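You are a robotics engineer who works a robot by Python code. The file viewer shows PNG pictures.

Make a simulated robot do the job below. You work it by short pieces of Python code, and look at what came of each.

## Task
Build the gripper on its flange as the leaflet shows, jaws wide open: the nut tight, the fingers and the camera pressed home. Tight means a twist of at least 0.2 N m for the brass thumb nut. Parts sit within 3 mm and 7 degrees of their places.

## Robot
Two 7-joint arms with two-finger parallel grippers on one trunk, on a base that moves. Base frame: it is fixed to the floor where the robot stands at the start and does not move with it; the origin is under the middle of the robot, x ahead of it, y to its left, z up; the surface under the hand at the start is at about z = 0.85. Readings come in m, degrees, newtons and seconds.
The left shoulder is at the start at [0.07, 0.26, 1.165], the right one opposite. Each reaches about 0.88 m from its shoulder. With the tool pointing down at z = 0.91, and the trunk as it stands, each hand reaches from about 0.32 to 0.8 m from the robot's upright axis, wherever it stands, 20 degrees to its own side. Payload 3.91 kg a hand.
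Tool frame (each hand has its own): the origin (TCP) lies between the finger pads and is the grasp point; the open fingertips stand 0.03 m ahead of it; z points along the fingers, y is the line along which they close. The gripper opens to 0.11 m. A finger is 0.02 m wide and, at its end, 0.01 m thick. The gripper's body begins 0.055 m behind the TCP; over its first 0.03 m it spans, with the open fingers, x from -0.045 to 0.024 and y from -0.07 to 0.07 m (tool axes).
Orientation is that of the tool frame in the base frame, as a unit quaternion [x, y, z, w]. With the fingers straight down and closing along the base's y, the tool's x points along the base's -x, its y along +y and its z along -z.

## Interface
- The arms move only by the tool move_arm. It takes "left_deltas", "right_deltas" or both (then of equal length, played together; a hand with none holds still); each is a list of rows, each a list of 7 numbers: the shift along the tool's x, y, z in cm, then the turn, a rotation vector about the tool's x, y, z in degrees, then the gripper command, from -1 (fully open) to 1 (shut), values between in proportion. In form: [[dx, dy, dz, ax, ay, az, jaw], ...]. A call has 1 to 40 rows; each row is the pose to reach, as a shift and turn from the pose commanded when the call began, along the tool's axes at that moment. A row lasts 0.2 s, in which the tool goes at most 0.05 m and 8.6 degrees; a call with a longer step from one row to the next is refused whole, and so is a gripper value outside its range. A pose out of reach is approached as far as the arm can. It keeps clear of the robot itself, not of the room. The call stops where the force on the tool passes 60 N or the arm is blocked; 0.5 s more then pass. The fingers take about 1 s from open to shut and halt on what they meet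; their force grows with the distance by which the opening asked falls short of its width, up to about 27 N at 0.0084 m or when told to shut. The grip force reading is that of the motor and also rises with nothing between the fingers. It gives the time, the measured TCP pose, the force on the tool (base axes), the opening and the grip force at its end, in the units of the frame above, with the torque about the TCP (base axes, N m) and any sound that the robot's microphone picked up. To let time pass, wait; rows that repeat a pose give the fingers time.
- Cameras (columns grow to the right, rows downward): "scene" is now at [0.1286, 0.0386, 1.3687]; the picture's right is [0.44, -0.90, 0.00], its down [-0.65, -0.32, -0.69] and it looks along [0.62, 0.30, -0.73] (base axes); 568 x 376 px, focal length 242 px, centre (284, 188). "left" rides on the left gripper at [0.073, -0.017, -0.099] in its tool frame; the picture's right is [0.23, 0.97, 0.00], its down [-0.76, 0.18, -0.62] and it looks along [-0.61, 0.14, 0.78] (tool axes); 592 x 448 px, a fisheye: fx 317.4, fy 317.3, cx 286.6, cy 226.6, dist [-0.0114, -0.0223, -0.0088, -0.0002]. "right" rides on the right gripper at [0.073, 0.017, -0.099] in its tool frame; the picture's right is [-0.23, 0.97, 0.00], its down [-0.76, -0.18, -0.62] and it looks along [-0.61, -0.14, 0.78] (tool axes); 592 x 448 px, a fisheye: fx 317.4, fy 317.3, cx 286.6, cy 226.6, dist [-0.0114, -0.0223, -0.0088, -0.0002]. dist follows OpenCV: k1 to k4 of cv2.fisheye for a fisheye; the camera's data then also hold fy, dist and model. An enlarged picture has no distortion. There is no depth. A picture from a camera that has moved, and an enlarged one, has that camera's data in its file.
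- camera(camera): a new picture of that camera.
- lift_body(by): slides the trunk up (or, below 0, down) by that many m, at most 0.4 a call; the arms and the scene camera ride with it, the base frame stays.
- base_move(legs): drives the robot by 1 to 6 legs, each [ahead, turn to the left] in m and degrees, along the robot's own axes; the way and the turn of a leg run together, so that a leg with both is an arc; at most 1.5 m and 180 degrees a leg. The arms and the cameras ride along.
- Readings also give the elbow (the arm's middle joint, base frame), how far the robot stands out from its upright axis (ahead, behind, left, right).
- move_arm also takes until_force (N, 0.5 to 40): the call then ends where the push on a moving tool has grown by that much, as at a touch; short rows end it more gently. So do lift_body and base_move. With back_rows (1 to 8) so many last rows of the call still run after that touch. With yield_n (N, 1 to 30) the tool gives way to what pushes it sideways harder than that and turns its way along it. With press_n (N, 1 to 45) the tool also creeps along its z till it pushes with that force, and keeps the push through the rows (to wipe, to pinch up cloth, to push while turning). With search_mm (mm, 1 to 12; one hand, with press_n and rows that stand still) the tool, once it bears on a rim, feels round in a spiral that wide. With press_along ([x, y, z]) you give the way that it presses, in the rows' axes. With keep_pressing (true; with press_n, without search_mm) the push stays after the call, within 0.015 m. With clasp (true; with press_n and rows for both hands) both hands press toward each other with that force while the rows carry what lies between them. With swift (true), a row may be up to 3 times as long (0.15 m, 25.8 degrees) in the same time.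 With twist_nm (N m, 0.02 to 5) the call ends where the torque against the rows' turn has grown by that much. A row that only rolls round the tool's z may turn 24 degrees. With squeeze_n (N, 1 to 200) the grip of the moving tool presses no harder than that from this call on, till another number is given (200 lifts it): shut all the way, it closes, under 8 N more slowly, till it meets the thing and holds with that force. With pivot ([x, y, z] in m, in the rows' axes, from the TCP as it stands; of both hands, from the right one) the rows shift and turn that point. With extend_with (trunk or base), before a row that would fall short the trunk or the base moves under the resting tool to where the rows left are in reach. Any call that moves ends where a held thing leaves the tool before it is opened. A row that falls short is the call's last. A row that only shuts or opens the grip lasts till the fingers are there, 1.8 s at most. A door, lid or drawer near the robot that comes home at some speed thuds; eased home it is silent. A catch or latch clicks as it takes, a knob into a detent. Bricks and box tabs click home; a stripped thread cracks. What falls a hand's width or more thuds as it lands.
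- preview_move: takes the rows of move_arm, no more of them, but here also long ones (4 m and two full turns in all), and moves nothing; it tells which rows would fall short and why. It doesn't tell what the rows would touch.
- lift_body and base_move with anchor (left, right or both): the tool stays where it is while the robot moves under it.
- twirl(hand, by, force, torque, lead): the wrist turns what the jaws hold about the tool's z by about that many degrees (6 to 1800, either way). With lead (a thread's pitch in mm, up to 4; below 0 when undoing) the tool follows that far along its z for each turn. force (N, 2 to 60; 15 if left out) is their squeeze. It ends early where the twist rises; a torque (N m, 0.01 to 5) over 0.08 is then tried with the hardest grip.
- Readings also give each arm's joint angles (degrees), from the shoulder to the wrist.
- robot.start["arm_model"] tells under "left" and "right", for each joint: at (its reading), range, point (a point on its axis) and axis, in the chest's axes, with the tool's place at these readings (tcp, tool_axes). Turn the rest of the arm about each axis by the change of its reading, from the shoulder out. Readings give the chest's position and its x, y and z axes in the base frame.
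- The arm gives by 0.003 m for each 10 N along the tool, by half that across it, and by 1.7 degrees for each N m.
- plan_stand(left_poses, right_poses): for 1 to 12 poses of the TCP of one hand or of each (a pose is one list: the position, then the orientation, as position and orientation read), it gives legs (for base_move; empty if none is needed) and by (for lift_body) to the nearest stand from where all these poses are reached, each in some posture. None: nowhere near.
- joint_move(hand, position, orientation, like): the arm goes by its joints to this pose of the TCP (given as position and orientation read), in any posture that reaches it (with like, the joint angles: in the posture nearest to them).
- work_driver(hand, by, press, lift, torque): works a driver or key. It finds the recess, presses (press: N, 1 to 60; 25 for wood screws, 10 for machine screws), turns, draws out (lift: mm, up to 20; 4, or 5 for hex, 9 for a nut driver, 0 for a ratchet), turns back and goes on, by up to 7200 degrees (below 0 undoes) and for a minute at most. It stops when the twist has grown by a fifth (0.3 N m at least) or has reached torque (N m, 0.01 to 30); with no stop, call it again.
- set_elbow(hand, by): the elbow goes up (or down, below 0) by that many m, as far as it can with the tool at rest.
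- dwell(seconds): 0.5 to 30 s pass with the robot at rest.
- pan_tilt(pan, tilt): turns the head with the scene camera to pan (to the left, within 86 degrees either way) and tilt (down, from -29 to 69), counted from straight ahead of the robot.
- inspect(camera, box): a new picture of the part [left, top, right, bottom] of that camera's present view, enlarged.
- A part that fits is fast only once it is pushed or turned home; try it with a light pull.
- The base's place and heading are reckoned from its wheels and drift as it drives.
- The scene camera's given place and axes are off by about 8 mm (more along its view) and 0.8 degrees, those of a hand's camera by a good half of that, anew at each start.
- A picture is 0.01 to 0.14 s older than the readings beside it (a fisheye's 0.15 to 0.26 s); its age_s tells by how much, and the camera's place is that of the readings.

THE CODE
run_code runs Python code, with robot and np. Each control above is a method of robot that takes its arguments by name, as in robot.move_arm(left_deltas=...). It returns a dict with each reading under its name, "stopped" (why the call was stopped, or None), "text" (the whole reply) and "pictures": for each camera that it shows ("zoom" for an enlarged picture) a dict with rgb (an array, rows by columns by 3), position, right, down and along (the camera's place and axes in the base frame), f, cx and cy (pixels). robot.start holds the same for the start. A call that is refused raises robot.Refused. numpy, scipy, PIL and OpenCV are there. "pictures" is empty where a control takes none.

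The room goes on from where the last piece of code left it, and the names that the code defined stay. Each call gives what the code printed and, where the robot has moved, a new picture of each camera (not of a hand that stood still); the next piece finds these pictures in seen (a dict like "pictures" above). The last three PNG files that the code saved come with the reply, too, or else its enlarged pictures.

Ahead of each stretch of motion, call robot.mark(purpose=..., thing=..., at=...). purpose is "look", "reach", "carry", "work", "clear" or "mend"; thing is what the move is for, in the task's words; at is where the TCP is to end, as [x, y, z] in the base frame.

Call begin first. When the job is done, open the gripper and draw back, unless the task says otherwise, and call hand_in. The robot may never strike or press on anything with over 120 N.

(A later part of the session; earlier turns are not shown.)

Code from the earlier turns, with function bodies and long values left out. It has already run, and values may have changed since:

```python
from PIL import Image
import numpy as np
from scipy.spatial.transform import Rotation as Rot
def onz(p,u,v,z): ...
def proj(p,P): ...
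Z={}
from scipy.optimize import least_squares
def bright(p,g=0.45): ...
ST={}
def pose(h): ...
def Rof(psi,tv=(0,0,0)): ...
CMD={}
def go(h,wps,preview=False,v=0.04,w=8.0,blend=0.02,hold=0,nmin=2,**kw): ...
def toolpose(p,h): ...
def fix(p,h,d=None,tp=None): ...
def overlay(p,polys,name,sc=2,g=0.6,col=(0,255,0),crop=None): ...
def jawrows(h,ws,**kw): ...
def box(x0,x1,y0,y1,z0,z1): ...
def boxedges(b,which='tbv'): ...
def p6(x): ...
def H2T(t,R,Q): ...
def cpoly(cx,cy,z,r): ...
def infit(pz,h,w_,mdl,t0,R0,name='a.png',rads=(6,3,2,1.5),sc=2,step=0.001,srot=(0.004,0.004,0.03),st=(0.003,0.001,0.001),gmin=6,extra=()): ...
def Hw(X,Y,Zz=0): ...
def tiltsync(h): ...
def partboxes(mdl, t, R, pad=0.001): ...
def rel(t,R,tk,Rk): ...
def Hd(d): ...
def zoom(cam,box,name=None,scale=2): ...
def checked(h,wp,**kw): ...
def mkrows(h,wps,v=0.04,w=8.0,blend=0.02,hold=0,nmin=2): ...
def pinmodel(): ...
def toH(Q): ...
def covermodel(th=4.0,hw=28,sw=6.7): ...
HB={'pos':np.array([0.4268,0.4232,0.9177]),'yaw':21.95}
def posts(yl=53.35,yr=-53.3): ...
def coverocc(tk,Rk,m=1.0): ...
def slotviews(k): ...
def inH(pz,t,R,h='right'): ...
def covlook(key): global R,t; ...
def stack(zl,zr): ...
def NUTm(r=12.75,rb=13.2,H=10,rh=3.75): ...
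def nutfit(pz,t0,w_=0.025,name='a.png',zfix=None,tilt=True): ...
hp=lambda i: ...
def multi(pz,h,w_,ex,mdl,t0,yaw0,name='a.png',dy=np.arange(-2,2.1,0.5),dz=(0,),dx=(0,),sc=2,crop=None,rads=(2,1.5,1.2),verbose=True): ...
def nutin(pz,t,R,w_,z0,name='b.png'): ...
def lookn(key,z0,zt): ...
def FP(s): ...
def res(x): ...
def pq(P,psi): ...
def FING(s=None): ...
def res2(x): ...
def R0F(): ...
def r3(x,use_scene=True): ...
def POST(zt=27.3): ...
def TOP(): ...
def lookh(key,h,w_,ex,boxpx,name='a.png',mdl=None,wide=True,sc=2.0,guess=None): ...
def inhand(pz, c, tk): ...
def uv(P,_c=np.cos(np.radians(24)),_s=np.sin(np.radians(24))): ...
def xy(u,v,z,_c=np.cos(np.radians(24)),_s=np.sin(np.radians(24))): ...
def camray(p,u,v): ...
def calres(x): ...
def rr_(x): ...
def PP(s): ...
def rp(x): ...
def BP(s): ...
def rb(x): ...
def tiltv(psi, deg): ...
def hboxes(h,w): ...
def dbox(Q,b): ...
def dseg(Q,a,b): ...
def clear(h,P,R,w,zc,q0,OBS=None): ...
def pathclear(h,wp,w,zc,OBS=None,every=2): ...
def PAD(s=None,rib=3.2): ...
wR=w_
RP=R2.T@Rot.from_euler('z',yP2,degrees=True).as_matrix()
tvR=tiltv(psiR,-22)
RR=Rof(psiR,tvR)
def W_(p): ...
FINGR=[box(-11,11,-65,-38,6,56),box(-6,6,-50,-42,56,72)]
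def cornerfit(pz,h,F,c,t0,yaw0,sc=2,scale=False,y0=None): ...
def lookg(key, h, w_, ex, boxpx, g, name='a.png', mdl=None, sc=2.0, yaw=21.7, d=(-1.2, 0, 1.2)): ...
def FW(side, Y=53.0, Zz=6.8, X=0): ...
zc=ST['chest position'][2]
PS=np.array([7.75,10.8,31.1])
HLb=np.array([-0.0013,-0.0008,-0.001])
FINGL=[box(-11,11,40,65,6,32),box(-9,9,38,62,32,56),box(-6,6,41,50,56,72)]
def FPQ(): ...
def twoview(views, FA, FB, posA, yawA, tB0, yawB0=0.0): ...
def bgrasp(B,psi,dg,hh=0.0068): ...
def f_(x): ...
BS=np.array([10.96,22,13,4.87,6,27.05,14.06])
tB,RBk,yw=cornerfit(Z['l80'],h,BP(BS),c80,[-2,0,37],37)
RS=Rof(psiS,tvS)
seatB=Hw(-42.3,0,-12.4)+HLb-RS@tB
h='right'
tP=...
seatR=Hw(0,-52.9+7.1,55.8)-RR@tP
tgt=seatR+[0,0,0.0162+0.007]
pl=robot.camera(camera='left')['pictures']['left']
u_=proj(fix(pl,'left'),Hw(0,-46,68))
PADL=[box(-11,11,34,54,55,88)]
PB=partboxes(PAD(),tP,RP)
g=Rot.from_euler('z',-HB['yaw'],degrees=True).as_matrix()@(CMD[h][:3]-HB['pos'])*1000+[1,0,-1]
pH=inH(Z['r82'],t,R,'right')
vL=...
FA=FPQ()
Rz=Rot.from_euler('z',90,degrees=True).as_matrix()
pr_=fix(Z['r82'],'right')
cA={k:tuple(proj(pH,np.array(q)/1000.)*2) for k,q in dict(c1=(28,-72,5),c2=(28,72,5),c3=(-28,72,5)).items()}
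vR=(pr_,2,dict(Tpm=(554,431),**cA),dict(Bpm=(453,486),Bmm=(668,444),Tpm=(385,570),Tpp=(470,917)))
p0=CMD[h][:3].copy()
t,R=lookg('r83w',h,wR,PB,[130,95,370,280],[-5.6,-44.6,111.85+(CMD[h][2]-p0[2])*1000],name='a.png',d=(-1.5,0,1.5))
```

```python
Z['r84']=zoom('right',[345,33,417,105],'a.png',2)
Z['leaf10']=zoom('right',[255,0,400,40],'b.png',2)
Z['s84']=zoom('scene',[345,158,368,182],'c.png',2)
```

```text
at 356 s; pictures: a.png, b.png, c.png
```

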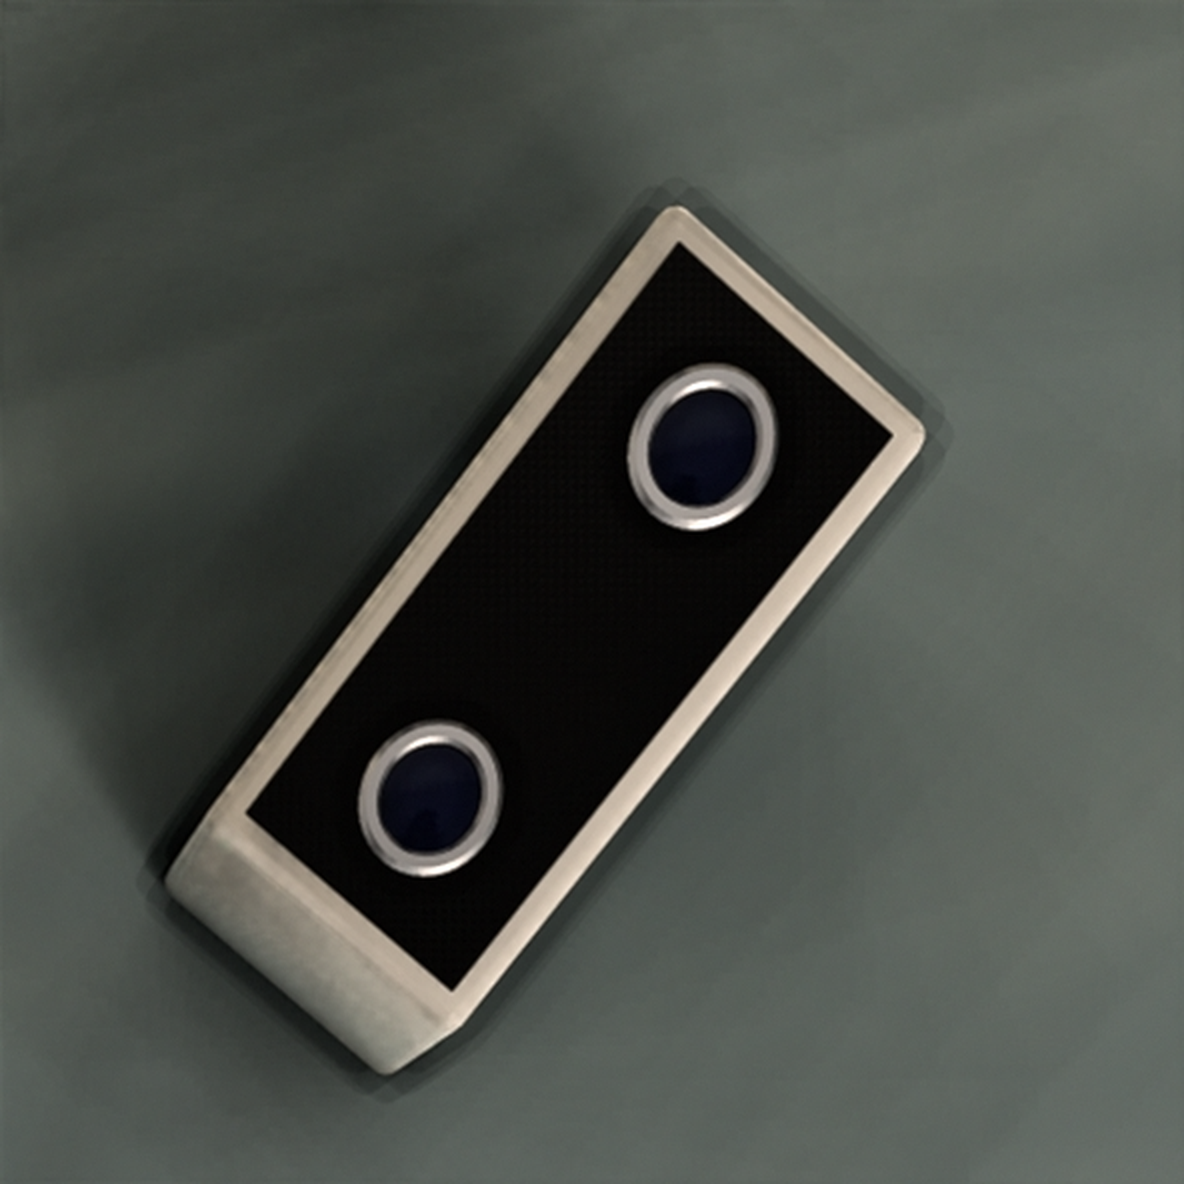

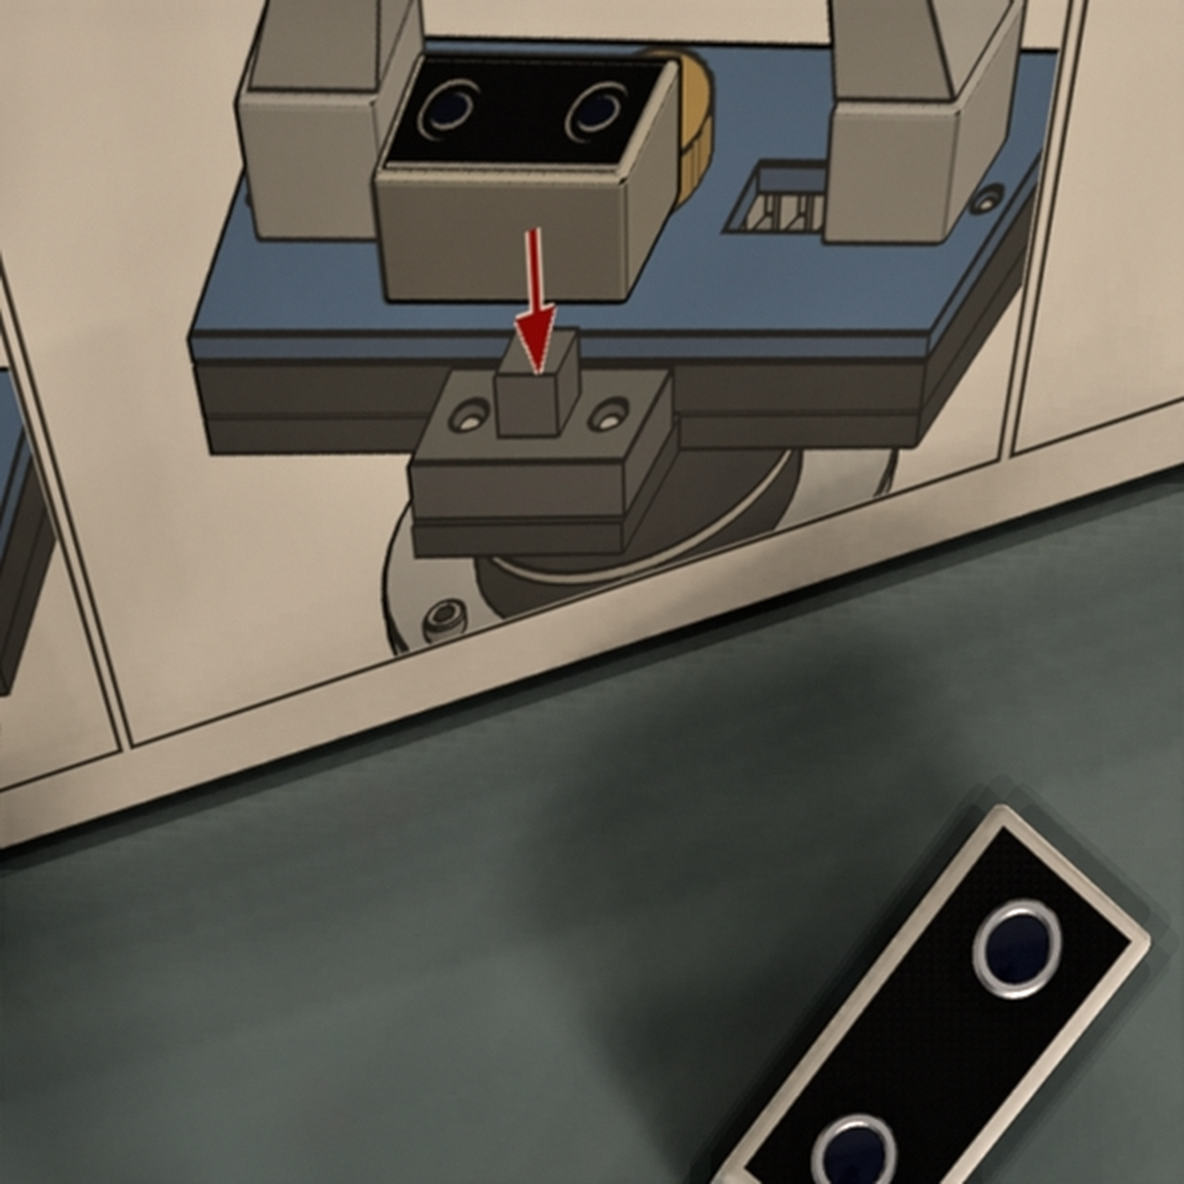

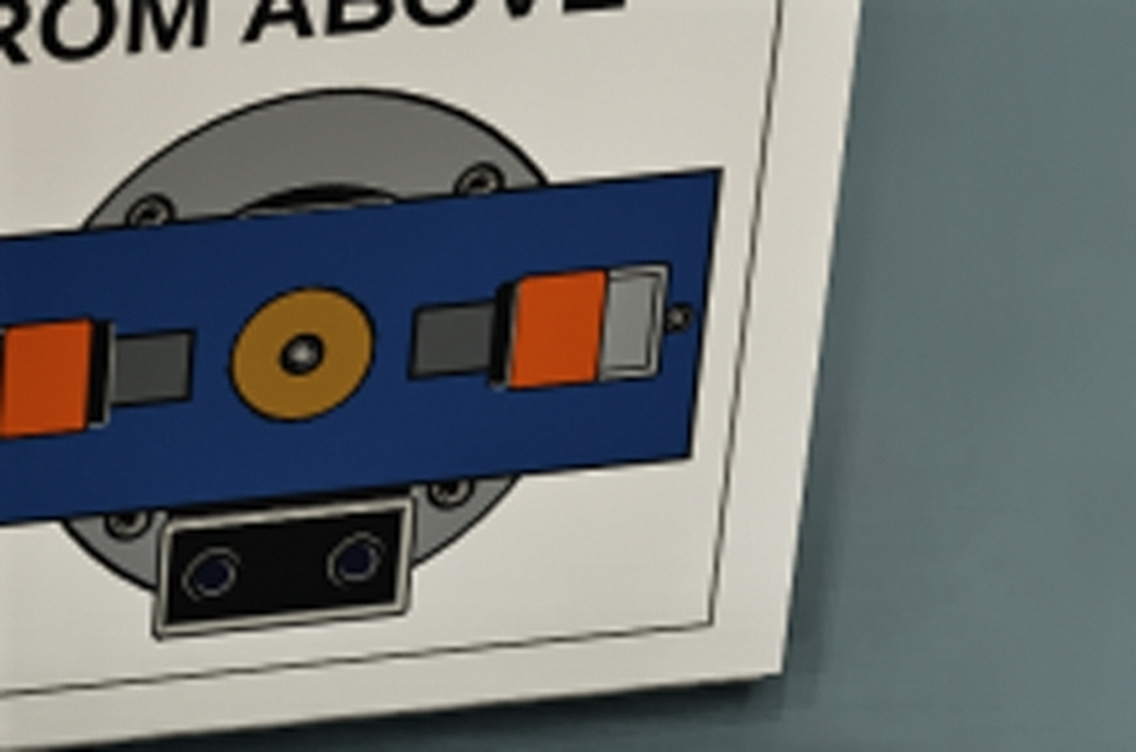

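```python
def CP(s):
    a,b,hh,m,e,dl=s;o=PP([a,b,hh])
    for sx,nx in((-1,'m'),(1,'p')):
        for sy,ny in((-1,'m'),(1,'p')): o['K'+nx+ny]=np.array([sx*(a-m),sy*(b-m),hh+0.2])/1000
    o['Lp']=np.array([0,e,hh+dl])/1000;o['Lm']=np.array([0,-e,hh+dl])/1000;return o
obc=[(fix(Z['r84'],'right'),2,dict(Kpp=(245,814),Kmp=(452,993),Kpm=(679,241),Kmm=(894,435),Tpm=(675,199),Tmm=(930,434),Tmp=(456,1033),Tpp=(209,820),Bpp=(162,880),Bmp=(387,1080),Lp=(431,797),Lm=(703,446))),
(fix(Z['l82'],'left'),2,dict(Kpp=(274,217),Kmp=(286,310),Kpm=(497,103),Kmm=(503,204),Tpp=(266,212),Tmp=(277,324),Tpm=(502,89),Tmm=(511,209),Bpp=(143,221),Bmp=(160,321),Bpm=(358,102),Lp=(326,243),Lm=(463,174)))]
def rc(x):
    F=CP(x[:6]);o=[]
    for i,(p,k_,d) in enumerate(obc):
        px,py,yaw=x[6+3*i:9+3*i];R=Rot.from_euler('z',yaw,degrees=True).as_matrix()
        for k,uv_ in d.items(): o+=list((proj(p,np.array([px/1000,py/1000,0.848])+R@F[k])*k_-np.array(uv_))*(1 if i else 0.6))
    return np.array(o)
sc2=least_squares(rc,[11,23,22,1.5,13,1,535,335,65,535,335,65]);print(np.round(sc2.x,2),np.std(sc2.fun))
CS=sc2.x[:6].copy();C0=np.r_[sc2.x[6:8]/1000,0.848];yC=sc2.x[8];print(uv(C0),Rot.from_euler('z',-HB['yaw'],degrees=True).as_matrix()@(C0-HB['pos']))
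ASM=np.array([Hw(X,Y,Zz) for X in np.linspace(-28,28,8) for Y in np.linspace(-72,72,19) for Zz in (-19,-7,5)]+[Hw(X,sg*Y,Zz) for X in (-11,0,11) for sg in(-1,1) for Y,Zs in ((65,(10,32)),(58,(45,)),(54,(56,70,88)),(35,(56,70,88)),(45,(88,))) for Zz in Zs])
for psi in (yC-180,yC-360):
  for dg in (0,-10,-15,10):
    R_=Rof(psi,tiltv(psi,dg));G=C0+[0,0,0.008]-0.030*R_[:,2]
    print(round(psi),dg,'leaflet',clear('right',G,R_,0.062,1.41,[80,30,-120,90,-55,-10,-psi-160])[0],'\n      assembly',*clear('right',G,R_,0.062,1.41,[80,30,-120,90,-55,-10,-psi-160],ASM))
```

```text
[ 11.39  22.75  24.95   1.74  13.05   1.13 542.16 332.06  62.04 543.25
 330.77  62.66] 1.3912374533392724
[0.6303 0.0828 0.848 ] [ 0.0729 -0.1277 -0.0697]
-118 0 leaflet {'fing': 18, 'rail': 46, 'hous': 58, 'bulge': 96, 'cam': 20, 'wrist': 78, 'j6': 107, 'j5': 131, 'fore': 141} 
      assembly {'fing': 24, 'rail': 22, 'hous': 36, 'bulge': 57, 'cam': 83, 'wrist': 56, 'j6': 64, 'j5': 128, 'fore': 138} [72, 12, -116, 80, -58, -13, -58] 0.0
-118 -10 leaflet {'fing': 19, 'rail': 58, 'hous': 72, 'bulge': 103, 'cam': 42, 'wrist': 99, 'j6': 131, 'j5': 152, 'fore': 162} 
      assembly {'fing': 24, 'rail': 23, 'hous': 36, 'bulge': 63, 'cam': 82, 'wrist': 56, 'j6': 68, 'j5': 134, 'fore': 144} [71, 18, -117, 89, -48, -23, -59] 0.0
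-118 -15 leaflet {'fing': 20, 'rail': 63, 'hous': 78, 'bulge': 107, 'cam': 53, 'wrist': 108, 'j6': 142, 'j5': 160, 'fore': 170} 
      assembly {'fing': 24, 'rail': 24, 'hous': 36, 'bulge': 66, 'cam': 83, 'wrist': 56, 'j6': 73, 'j5': 139, 'fore': 149} [70, 21, -117, 93, -42, -28, -62] 0.0
-118 10 leaflet {'fing': 18, 'rail': 34, 'hous': 42, 'bulge': 87, 'cam': 0, 'wrist': 56, 'j6': 79, 'j5': 108, 'fore': 118} 
      assembly {'fing': 24, 'rail': 22, 'hous': 37, 'bulge': 54, 'cam': 87, 'wrist': 56, 'j6': 68, 'j5': 125, 'fore': 135} [72, 4, -119, 67, -65, 0, -61] 0.0
-298 0 leaflet {'fing': 18, 'rail': 46, 'hous': 58, 'bulge': 51, 'cam': 119, 'wrist': 78, 'j6': 107, 'j5': 130, 'fore': 140} 
      assembly {'fing': 24, 'rail': 22, 'hous': 36, 'bulge': 56, 'cam': 53, 'wrist': 56, 'j6': 64, 'j5': 129, 'fore': 139} [71, 12, -114, 79, -59, -14, 121] 0.0
-298 -10 leaflet {'fing': 18, 'rail': 34, 'hous': 42, 'bulge': 37, 'cam': 106, 'wrist': 56, 'j6': 79, 'j5': 106, 'fore': 116} 
      assembly {'fing': 24, 'rail': 22, 'hous': 37, 'bulge': 61, 'cam': 53, 'wrist': 56, 'j6': 68, 'j5': 126, 'fore': 136} [72, 5, -117, 66, -66, -2, 118] 0.0
-298 -15 leaflet {'fing': 18, 'rail': 28, 'hous': 35, 'bulge': 30, 'cam': 99, 'wrist': 45, 'j6': 64, 'j5': 93, 'fore': 103} 
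      assembly {'fing': 24, 'rail': 23, 'hous': 38, 'bulge': 64, 'cam': 54, 'wrist': 56, 'j6': 73, 'j5': 126, 'fore': 136} [71, 0, -119, 57, -70, 5, 115] 0.0
-298 10 leaflet {'fing': 19, 'rail': 58, 'hous': 72, 'bulge': 65, 'cam': 130, 'wrist': 99, 'j6': 131, 'j5': 151, 'fore': 161} 
      assembly {'fing': 24, 'rail': 23, 'hous': 36, 'bulge': 54, 'cam': 59, 'wrist': 56, 'j6': 68, 'j5': 134, 'fore': 144} [71, 18, -116, 89, -48, -23, 120] 0.0
at 356 s; pictures: none, as the robot has not moved
```

```python
h='right';C0=np.array([0.5425,0.3317,0.848]);yC=62.2;psiC=yC-180;LC=-15;tvC=tiltv(psiC,LC);RC_=Rof(psiC,tvC)
GC=C0+[0,0,0.008]-0.030*RC_[:,2];p0=CMD[h][:3].copy()
wp=[dict(p=p0+[0,0,0.040],v=0.022),dict(p=Hw(35,-115,125),psi=-135,tilt=tiltv(-135,-17),v=0.04),dict(p=GC-0.075*RC_[:,2],psi=psiC,tilt=tvC,v=0.035),dict(p=GC-0.035*RC_[:,2],v=0.013)]
def pc2(h,wp,w,skip=0):
    Y=go(h,wp,preview=True);q=np.array(ST[h+'_joint angles']);m1=[];m2=[]
    for y in Y:
        o_,q,e=clear(h,y[:3],Rof(y[3],y[4:7]),w,zc,q);m1.append(min(o_.values()))
        o_,q,e=clear(h,y[:3],Rof(y[3],y[4:7]),w,zc,q,ASM);m2.append(min(o_.values()))
    print('leaflet',m1,'\nassembly',m2);return min(m1),min(m2[skip:])
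a_,b_=pc2(h,wp,0.062,skip=2);assert a_>15 and b_>5
robot.mark(purpose='clear',thing='pad',at=(p0+[0,0,0.040]).tolist())
jawrows(h,[0.062])
robot.mark(purpose='reach',thing='camera',at=GC.tolist())
checked(h,wp,hold=1)
Z['r85']=zoom('right',[215,85,375,245],'a.png',2)
Z['s85']=zoom('scene',[228,190,300,243],'b.png',2)
```

```text
12 rows; every row is in reach
leaflet [169, 179, 176, 160, 143, 123, 100, 77, 63, 55, 47, 43] 
assembly [0, 6, 11, 9, 6, 22, 32, 29, 25, 24, 24, 24]
right p [0.4364 0.3793 1.0113] psi -158.16 tilt [  8.34 -20.12] F [0.1, -0.3, -0.7] T [0.01, 0.03, 0.01] w 0.0619 gf 0.0 q [92, -10, -126, 115, -69, -30, 39] t 356.8
   > right joints allow a turn about the tool's z of: [130.0, -210.0]
cmd [   0.5347    0.3168    0.9188 -117.8      13.2687   -6.9958   -0.    ] read-cmd mm [-1.   1.3 -3.1]
right p [0.5337 0.3181 0.9157] psi -117.81 tilt [13.53 -6.87] F [-0.1, 0.2, 0.3] T [0.02, 0.02, -0.02] w 0.0619 gf 0.1 q [78, 21, -124, 101, -42, -27, -54] t 359.8
   > right joints allow a turn about the tool's z of: [250.0, -130.0]
at 360 s; pictures: scene, right, a.png, b.png
```

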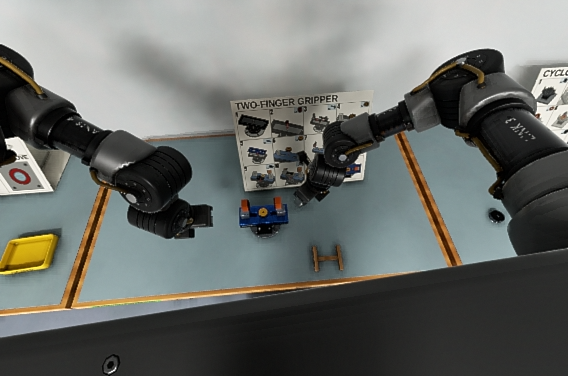

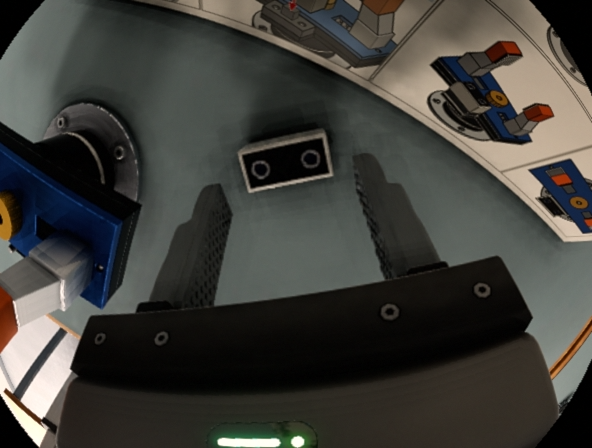

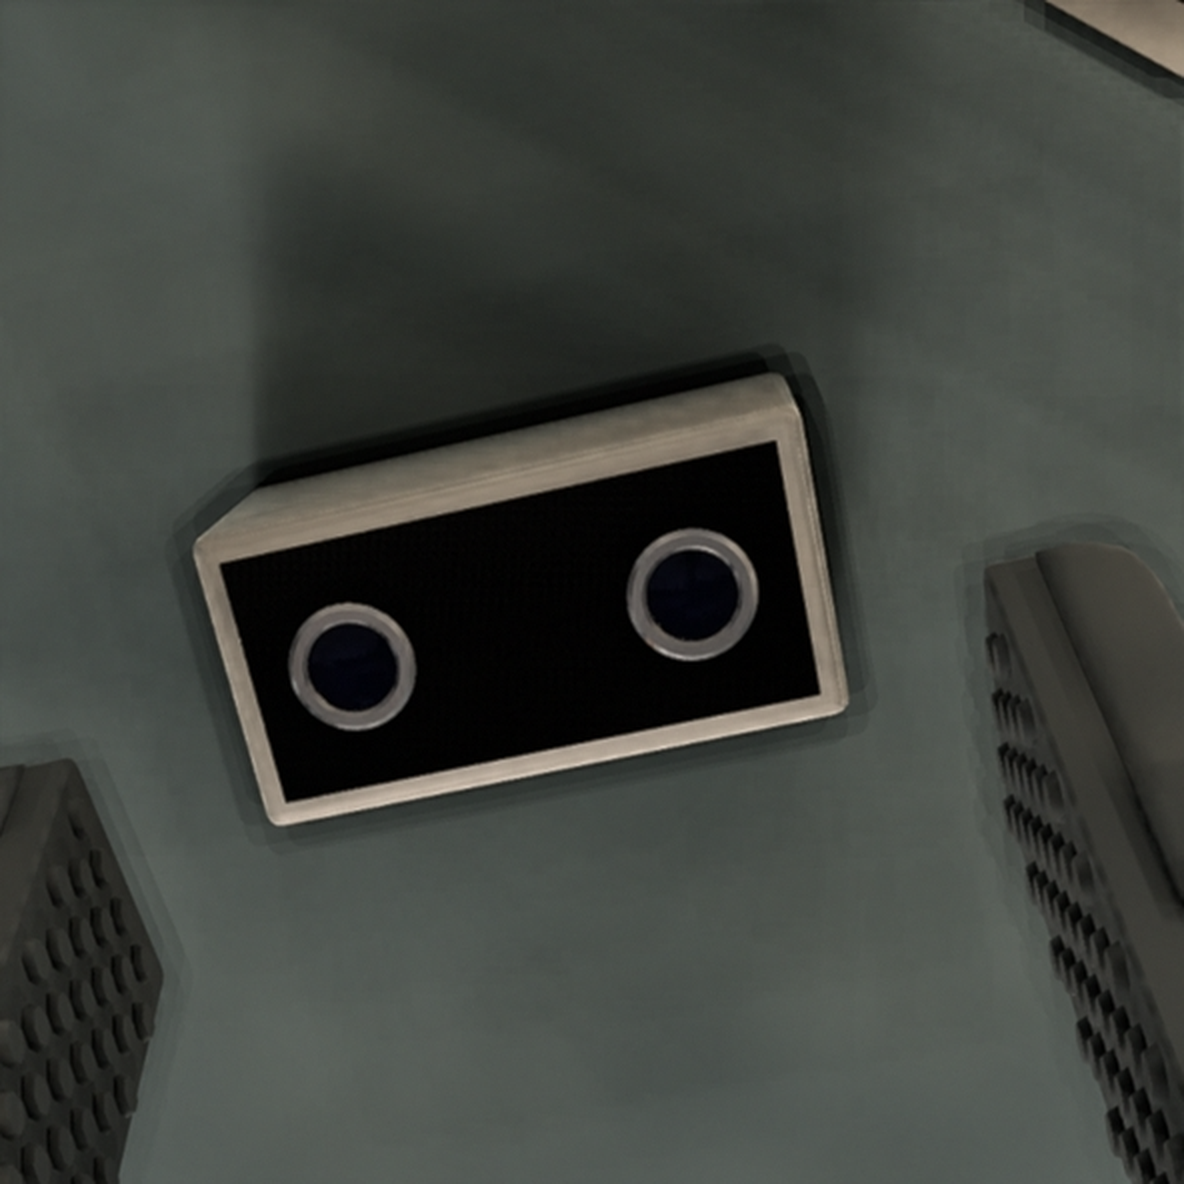

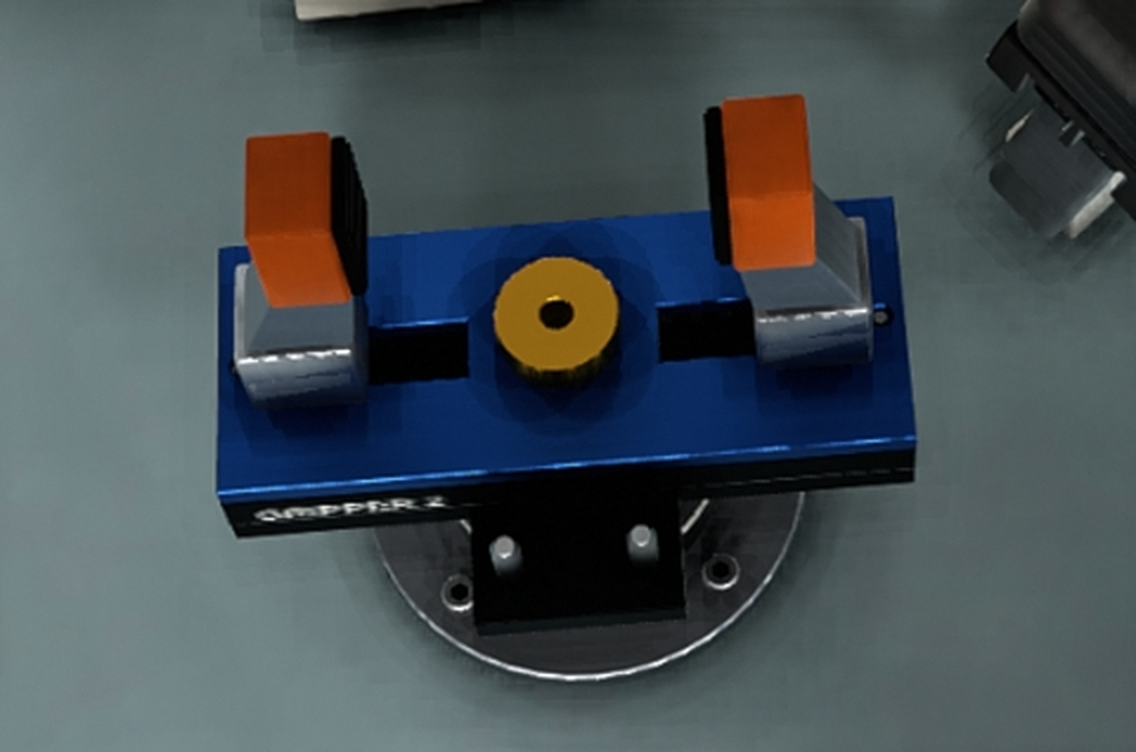

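```python
c85=dict(Kpp=(219,564),Kpm=(776,440),Kmm=(820,694),Kmp=(285,802),Tpp=(190,542),Tpm=(803,409),Tmm=(851,712),Tmp=(271,830),Bpp=(255,488),Bpm=(781,370),Lp=(352.5,666),Lm=(693,594.5))
tc,Rc_,yw=cornerfit(Z['r85'],h,CP(CS),c85,[-2,0,70],62.2)
P_,Rt_=toolpose(Z['r85'],h);print(P_)
tdes=np.array([0,0,0.030])+Rt_.T@[0,0,-0.008];d_=Rt_@(tc-tdes);print(tdes,Rt_.T@d_*1000)
psi_now=np.degrees(np.arctan2(-(Rot.from_rotvec(-np.radians(tvC)).as_matrix()@Rt_)[1,0],-(Rot.from_rotvec(-np.radians(tvC)).as_matrix()@Rt_)[0,0]))
dpsi=yw-180-psi_now;print(dpsi);assert abs(dpsi)<3 and np.linalg.norm((Rt_.T@d_)[:2])<0.005 and 0.025<(Rt_.T@d_)[2]<0.040
psiC=CMD[h][3]+dpsi;tvC=tiltv(psiC,LC);RC_=Rof(psiC,tvC);tgt=CMD[h][:3]+d_
go(h,[dict(p=tgt-0.016*RC_[:,2],psi=psiC,tilt=tvC,v=0.011),dict(p=tgt,v=0.006)],blend=0.002)
jawrows(h,[0.0],squeeze_n=200);wR=ST['right_gripper_width']
Z['r86']=zoom('right',[215,115,375,275],'a.png',2)
```

```text
in tool [-1.481 -0.61  69.284 61.926  1.   ] rms 2.03 base [0.5409 0.3347 0.8492] psi -117.90
[0.5339 0.3196 0.9165]
[-0.0021  0.      0.0377] [ 0.6011 -0.6398 31.5598]
-0.1798383853508625
cmd [   0.5381    0.3249    0.8885 -117.9798   13.2467   -7.0374   -0.    ] read-cmd mm [-0.8  1.4 -1.3]
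right p [0.5373 0.3263 0.8872] psi -117.81 tilt [13.48 -6.77] F [-0.8, -0.5, -0.5] T [0.02, 0.0, 0.03] w 0.0619 gf 0.1 q [75, 19, -124, 95, -38, -26, -57] t 361.2
   > right joints allow a turn about the tool's z of: [270.0, -120.0]
right p [0.5376 0.3264 0.887 ] psi -117.81 tilt [13.48 -6.77] F [-0.8, -0.2, 1.6] T [0.0, -0.01, 0.0] w 0.0455 gf 26.5 q [75, 19, -124, 95, -38, -26, -57] t 362.3
   > right joints allow a turn about the tool's z of: [270.0, -120.0]
at 362 s; pictures: scene, right, a.png
```

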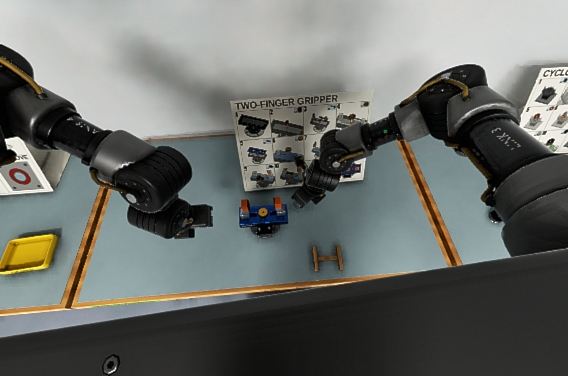

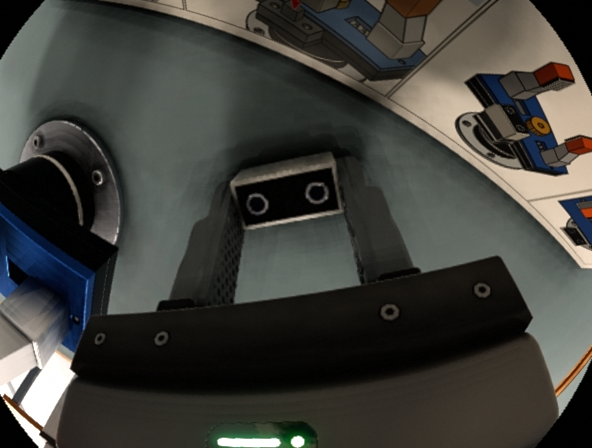

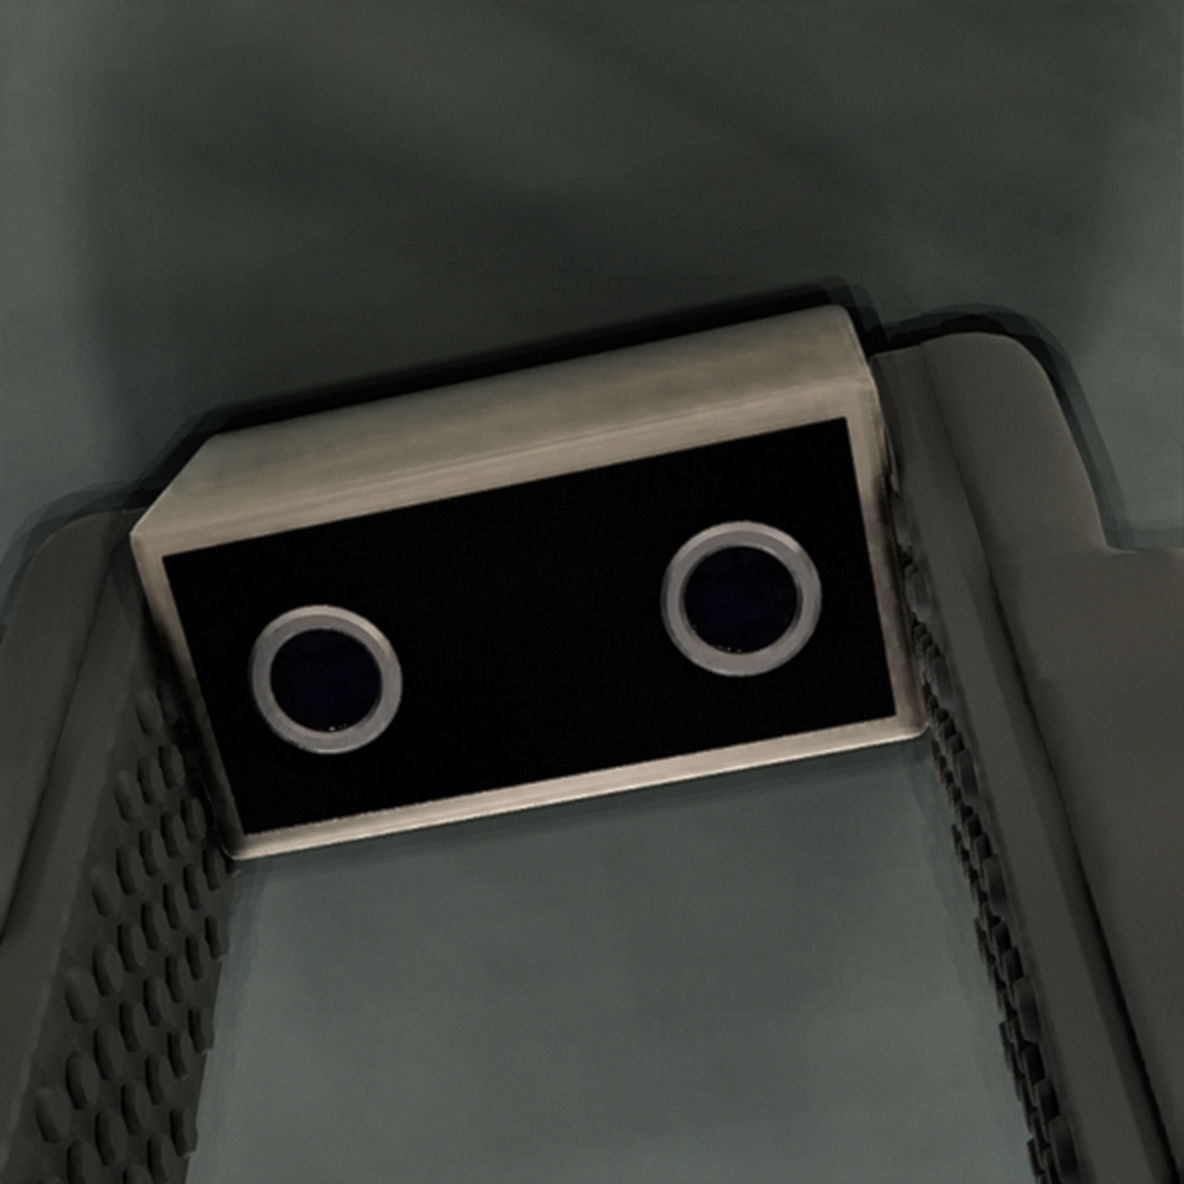

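```python
CS=CS*1.008
c86=dict(Kpp=(162,557),Kpm=(846,417),Kmm=(895,714),Kmp=(245,835),Tpp=(127,533),Tpm=(877,379),Tmm=(933,733),Tmp=(231,864),Bpp=(210,436),Bpm=(843,302),Lp=(326,679),Lm=(741.5,598.5))
tC,RCk,yw=cornerfit(Z['r86'],h,CP(CS),c86,[-2,0,37],62)
Rnom=RC_.T@Rot.from_euler('z',psiC+180,degrees=True).as_matrix();print(Rot.from_matrix(RCk@Rnom.T).as_rotvec(degrees=True))
psiT=HB['yaw']-0.15-180;tvT=tiltv(psiT,LC);RT=Rof(psiT,tvT)
seatC=Hw(-42.3,0,0.6)-RT@tC
robot.mark(purpose='carry',thing='camera',at=seatC.tolist())
p0=CMD[h][:3].copy();waitR=Hw(-48,-170,95)
wp=[dict(p=p0+[0,0,0.045]-0.008*RC_[:,2]+Hd([0,-3,0]),v=0.022),dict(p=Hw(20,-152,75),psi=-135,tilt=tiltv(-135,LC),v=0.04),dict(p=waitR,psi=psiT,tilt=tvT,v=0.04)]
a_,b_=pc2(h,wp,0.046);assert a_>15 and b_>15
checked(h,wp)
h='left'
hovB=seatB+[0,0,0.0128+0.007]
wpB=[dict(p=hovB+[0,0,0.03]+Hd([-4,0,0]),v=0.035),dict(p=hovB,v=0.009)]
pc2(h,wpB+[dict(p=seatB,v=0.02)],0.044)
```

```text
in tool [-2.521  0.117 38.937 62.114  1.   ] rms 2.50 base [0.5427 0.3326 0.8474] psi -117.93
[-0.4159 -0.1633 -0.0374]
9 rows; every row is in reach
leaflet [32, 43, 57, 84, 114, 142, 168, 194, 205] 
assembly [31, 33, 32, 33, 44, 51, 60, 70, 77]
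cmd [   0.4458    0.2476    1.0127 -158.2       5.5705  -13.9273   -0.    ] read-cmd mm [-0.5 -0.1 -0.9]
right p [0.4453 0.2475 1.0118] psi -158.13 tilt [  5.5  -13.93] F [0.1, -0.5, -0.4] T [-0.03, -0.02, -0.01] w 0.0455 gf 26.6 q [90, 10, -125, 135, -74, -36, 38] t 364.6
   > right joints allow a turn about the tool's z of: [130.0, -200.0]
11 rows; every row is in reach
leaflet [206, 201, 200, 198, 197, 194, 190, 185, 180, 173, 169] 
assembly [54, 28, 19, 22, 24, 27, 29, 25, 17, 5, 7]
at 365 s; pictures: scene, right
```

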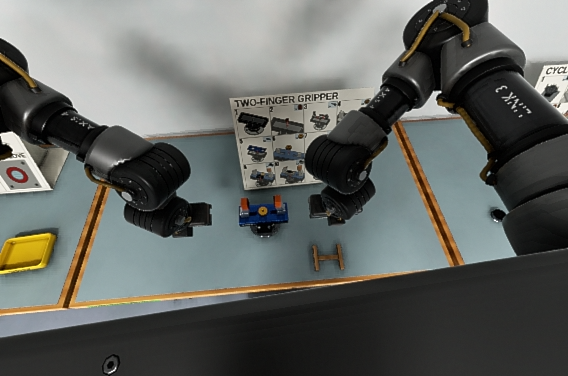

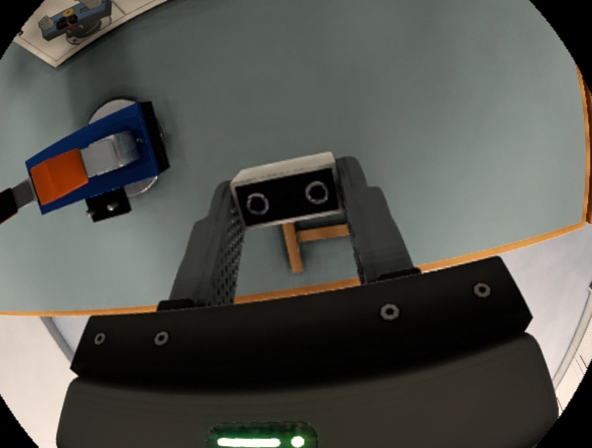

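```python
print(clear('left',seatB,RS,0.052,zc,ST['left_joint angles'],ASM))
robot.mark(purpose='carry',thing='camera bracket',at=seatB.tolist())
checked(h,wpB,hold=1);wL=ST['left_gripper_width']
Z['l87']=zoom('left',[215,115,375,275]);Image.fromarray(bright(Z['l87'],0.45)).resize((1184,1184),Image.LANCZOS).save('c.png')
pr=robot.camera(camera='right')['pictures']['right'];u_=proj(fix(pr,'right'),Hw(-42,0,3));print(u_)
Z['r87']=zoom('right',[u_[0]-45,u_[1]-45,u_[0]+45,u_[1]+45]);Image.fromarray(bright(Z['r87'],0.45)).resize((1184,1184),Image.LANCZOS).save('b.png')
PADR=[box(-11,11,-54,-34,55,88)];EXTRA=FINGR+FINGL+PADL+PADR
BB=partboxes(([],[box(-11,11,-22,22,0,13),box(-5,5,-6,6,13,27)]),tB,RBk)
g=Rot.from_euler('z',-HB['yaw'],degrees=True).as_matrix()@(CMD[h][:3]-HB['pos']-HLb)*1000
t,R=lookg('l87w',h,wL,BB,[120,0,480,260],g,name='a.png',d=(-2,0,2));pp,_=rel(t,R,tB,RBk)
```

```text
({'fing': 7, 'rail': 38, 'hous': 45, 'bulge': 81, 'cam': 35, 'wrist': 76, 'j6': 104, 'j5': 146, 'fore': 156}, [72, -7, -120, 106, -76, -42, 24], np.float64(0.0))
cmd [   0.3769    0.4026    0.9604 -158.2       7.056   -17.6412   -0.    ] read-cmd mm [-3.  -0.2 -1.4]
left p [0.3739 0.4024 0.959 ] psi -158.15 tilt [  7.13 -17.49] F [0.6, -0.5, -0.6] T [0.0, -0.01, 0.03] w 0.0429 gf 21.1 q [83, -12, -126, 113, -71, -36, 34] t 367.6
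   > left joints allow a turn about the tool's z of: [210.0, -140.0]
[ 95.8664 213.1045]
best: tool in housing [-56.9    1.13  40.21] housing [0.4263 0.4232 0.9169] yaw 22.17 e 0.19 n 196
part in housing mm [-46.84   1.4    3.89] rpy [0.3  0.21 0.1 ]
at 368 s; pictures: scene, left, c.png, b.png, a.png
```

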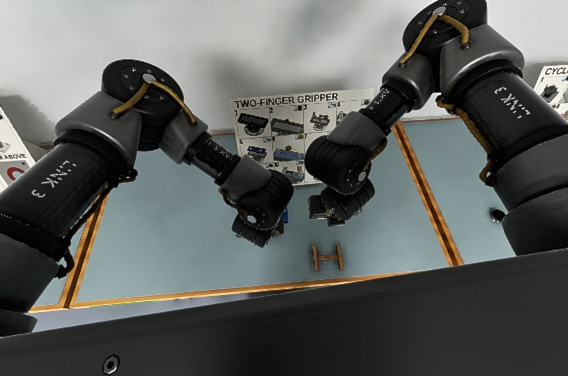

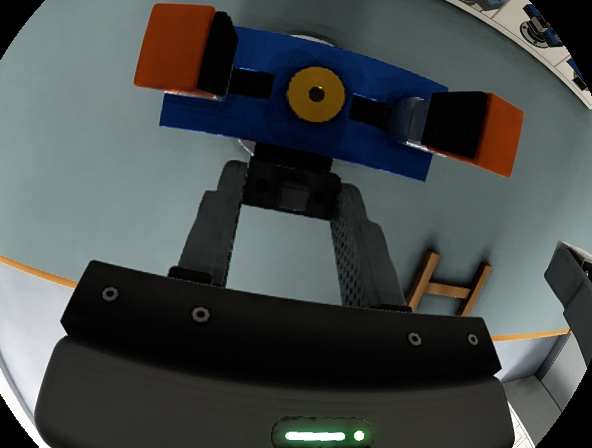

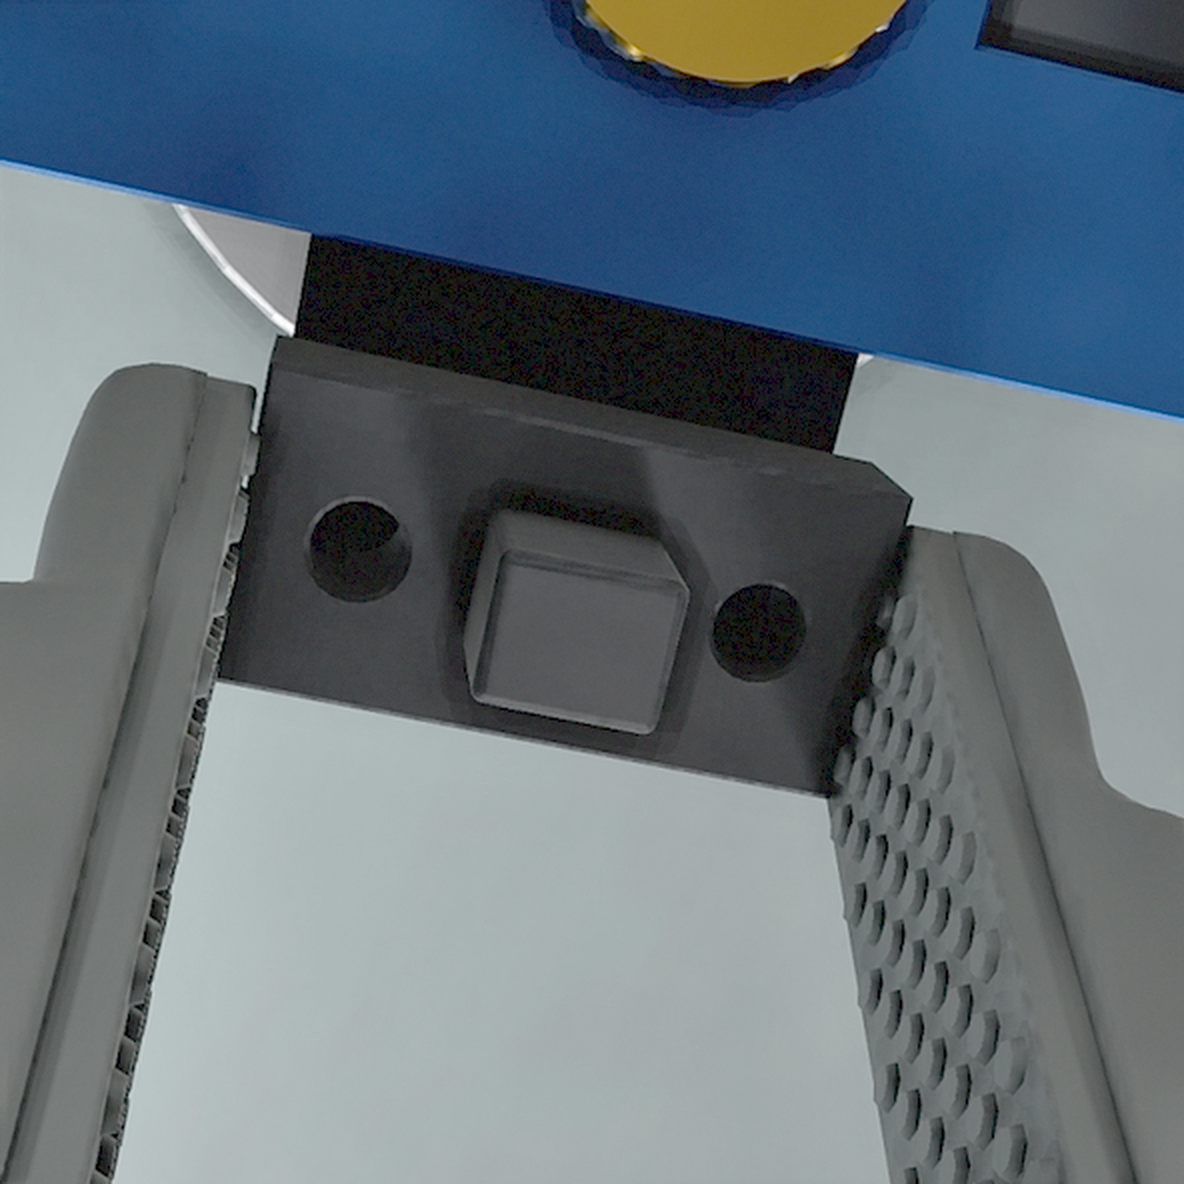

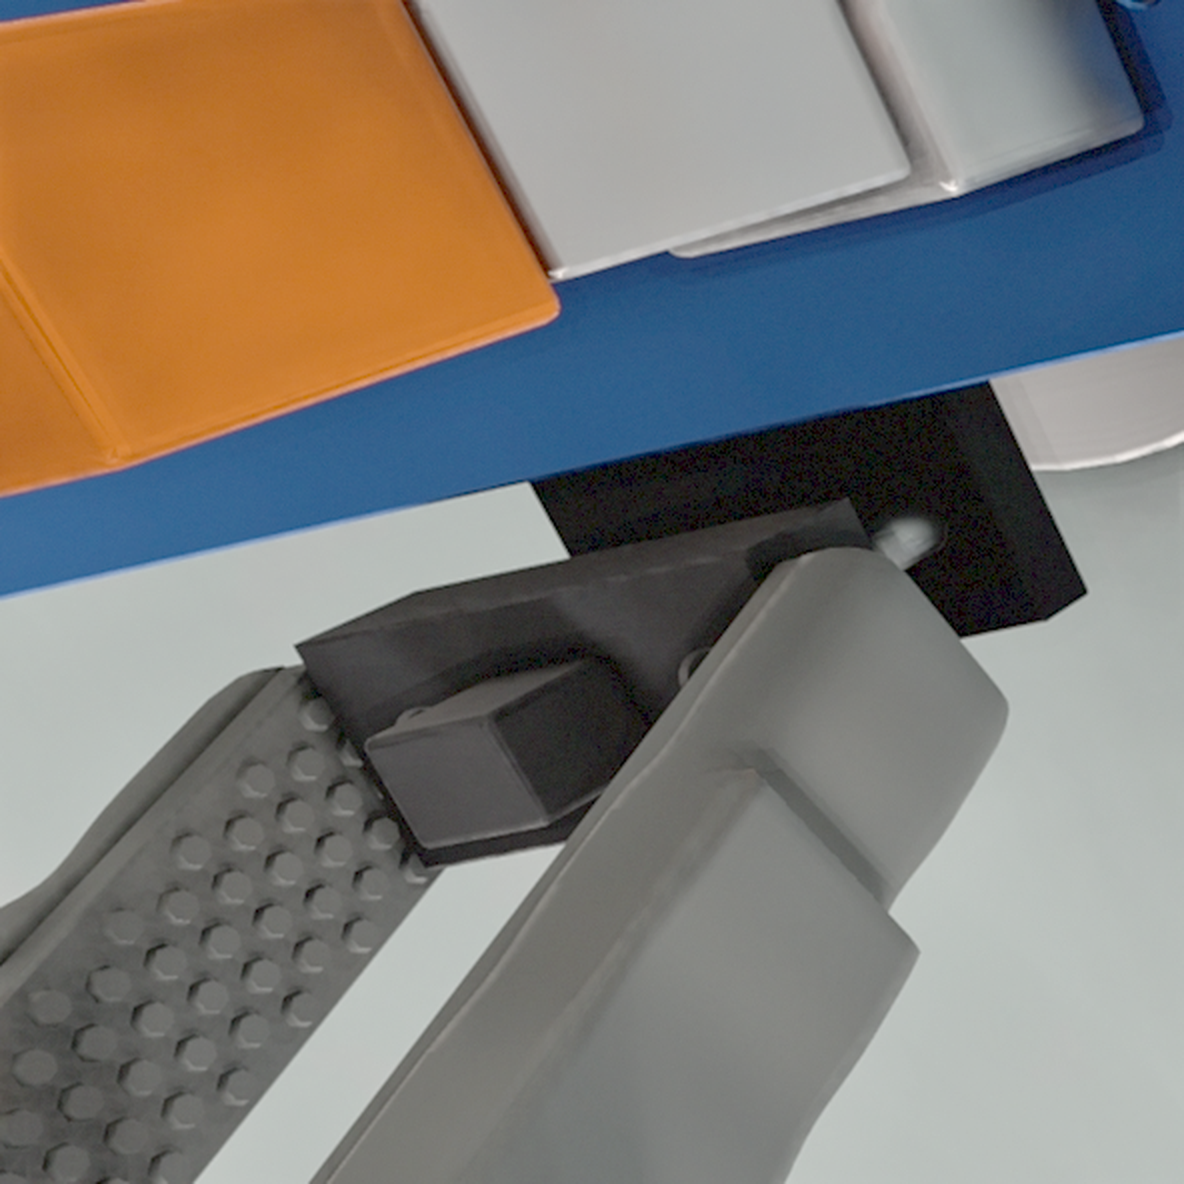

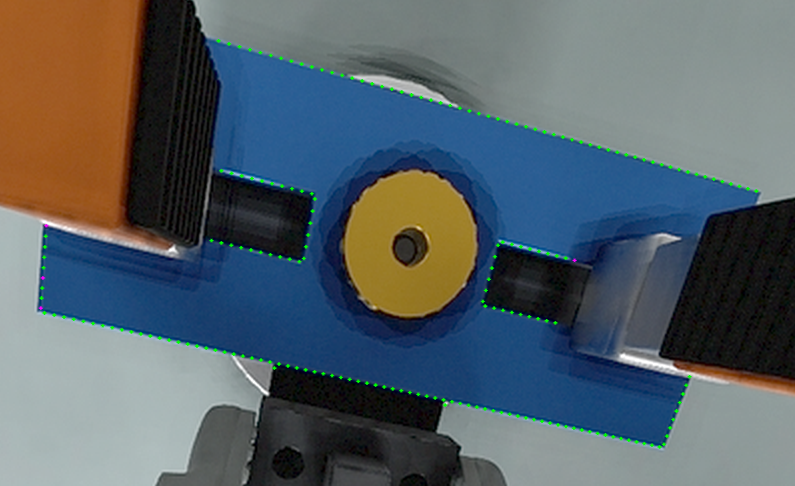

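```python
hL=(t.copy(),R.copy());tH=R.T@(tB-t);RH=R.T@RBk
gR=Rot.from_euler('z',-HB['yaw'],degrees=True).as_matrix()@(pose('right')[0]-HB['pos'])*1000
Z['r87w']=zoom('right',[5,85,195,245])
EXTRA=FINGR+FINGL+PADL+PADR+[box(-80,-35,-36,38,3,80)]
tr_,Rr_=lookg('r87w','right',wR,[],None,gR,name='a.png',d=(-2,0,2))
EXTRA=FINGR+FINGL+PADL+PADR
pR=inH(Z['r87'],tr_,Rr_,'right');F=BP(BS)
pins=[cpoly(-42.3,y_,z_,3) for y_ in(-14,14) for z_ in(-12.4,0.4)]
bed=[H2T(tH,RH,e) for e in boxedges(box(-10.96,10.96,-22,22,0,13))+boxedges(box(-4.87,4.87,-6,6,13,27.05),'t')]
overlay(pR,pins+bed+boxedges(box(-53.6,-28,-22,22,-19,-12.4)),'b.png',g=0.45)
pLh=inH(Z['l87'],*hL,'left');overlay(pLh,pins+boxedges(box(-53.6,-28,-22,22,-19,-12.4),'t')+bed,'c.png',g=0.45,sc=1.6)
```

```text
best: tool in housing [ -48.15 -171.57   91.94] housing [0.4274 0.4237 0.9189] yaw 21.76 e 0.10 n 184
at 368 s; pictures: a.png, b.png, c.png
```

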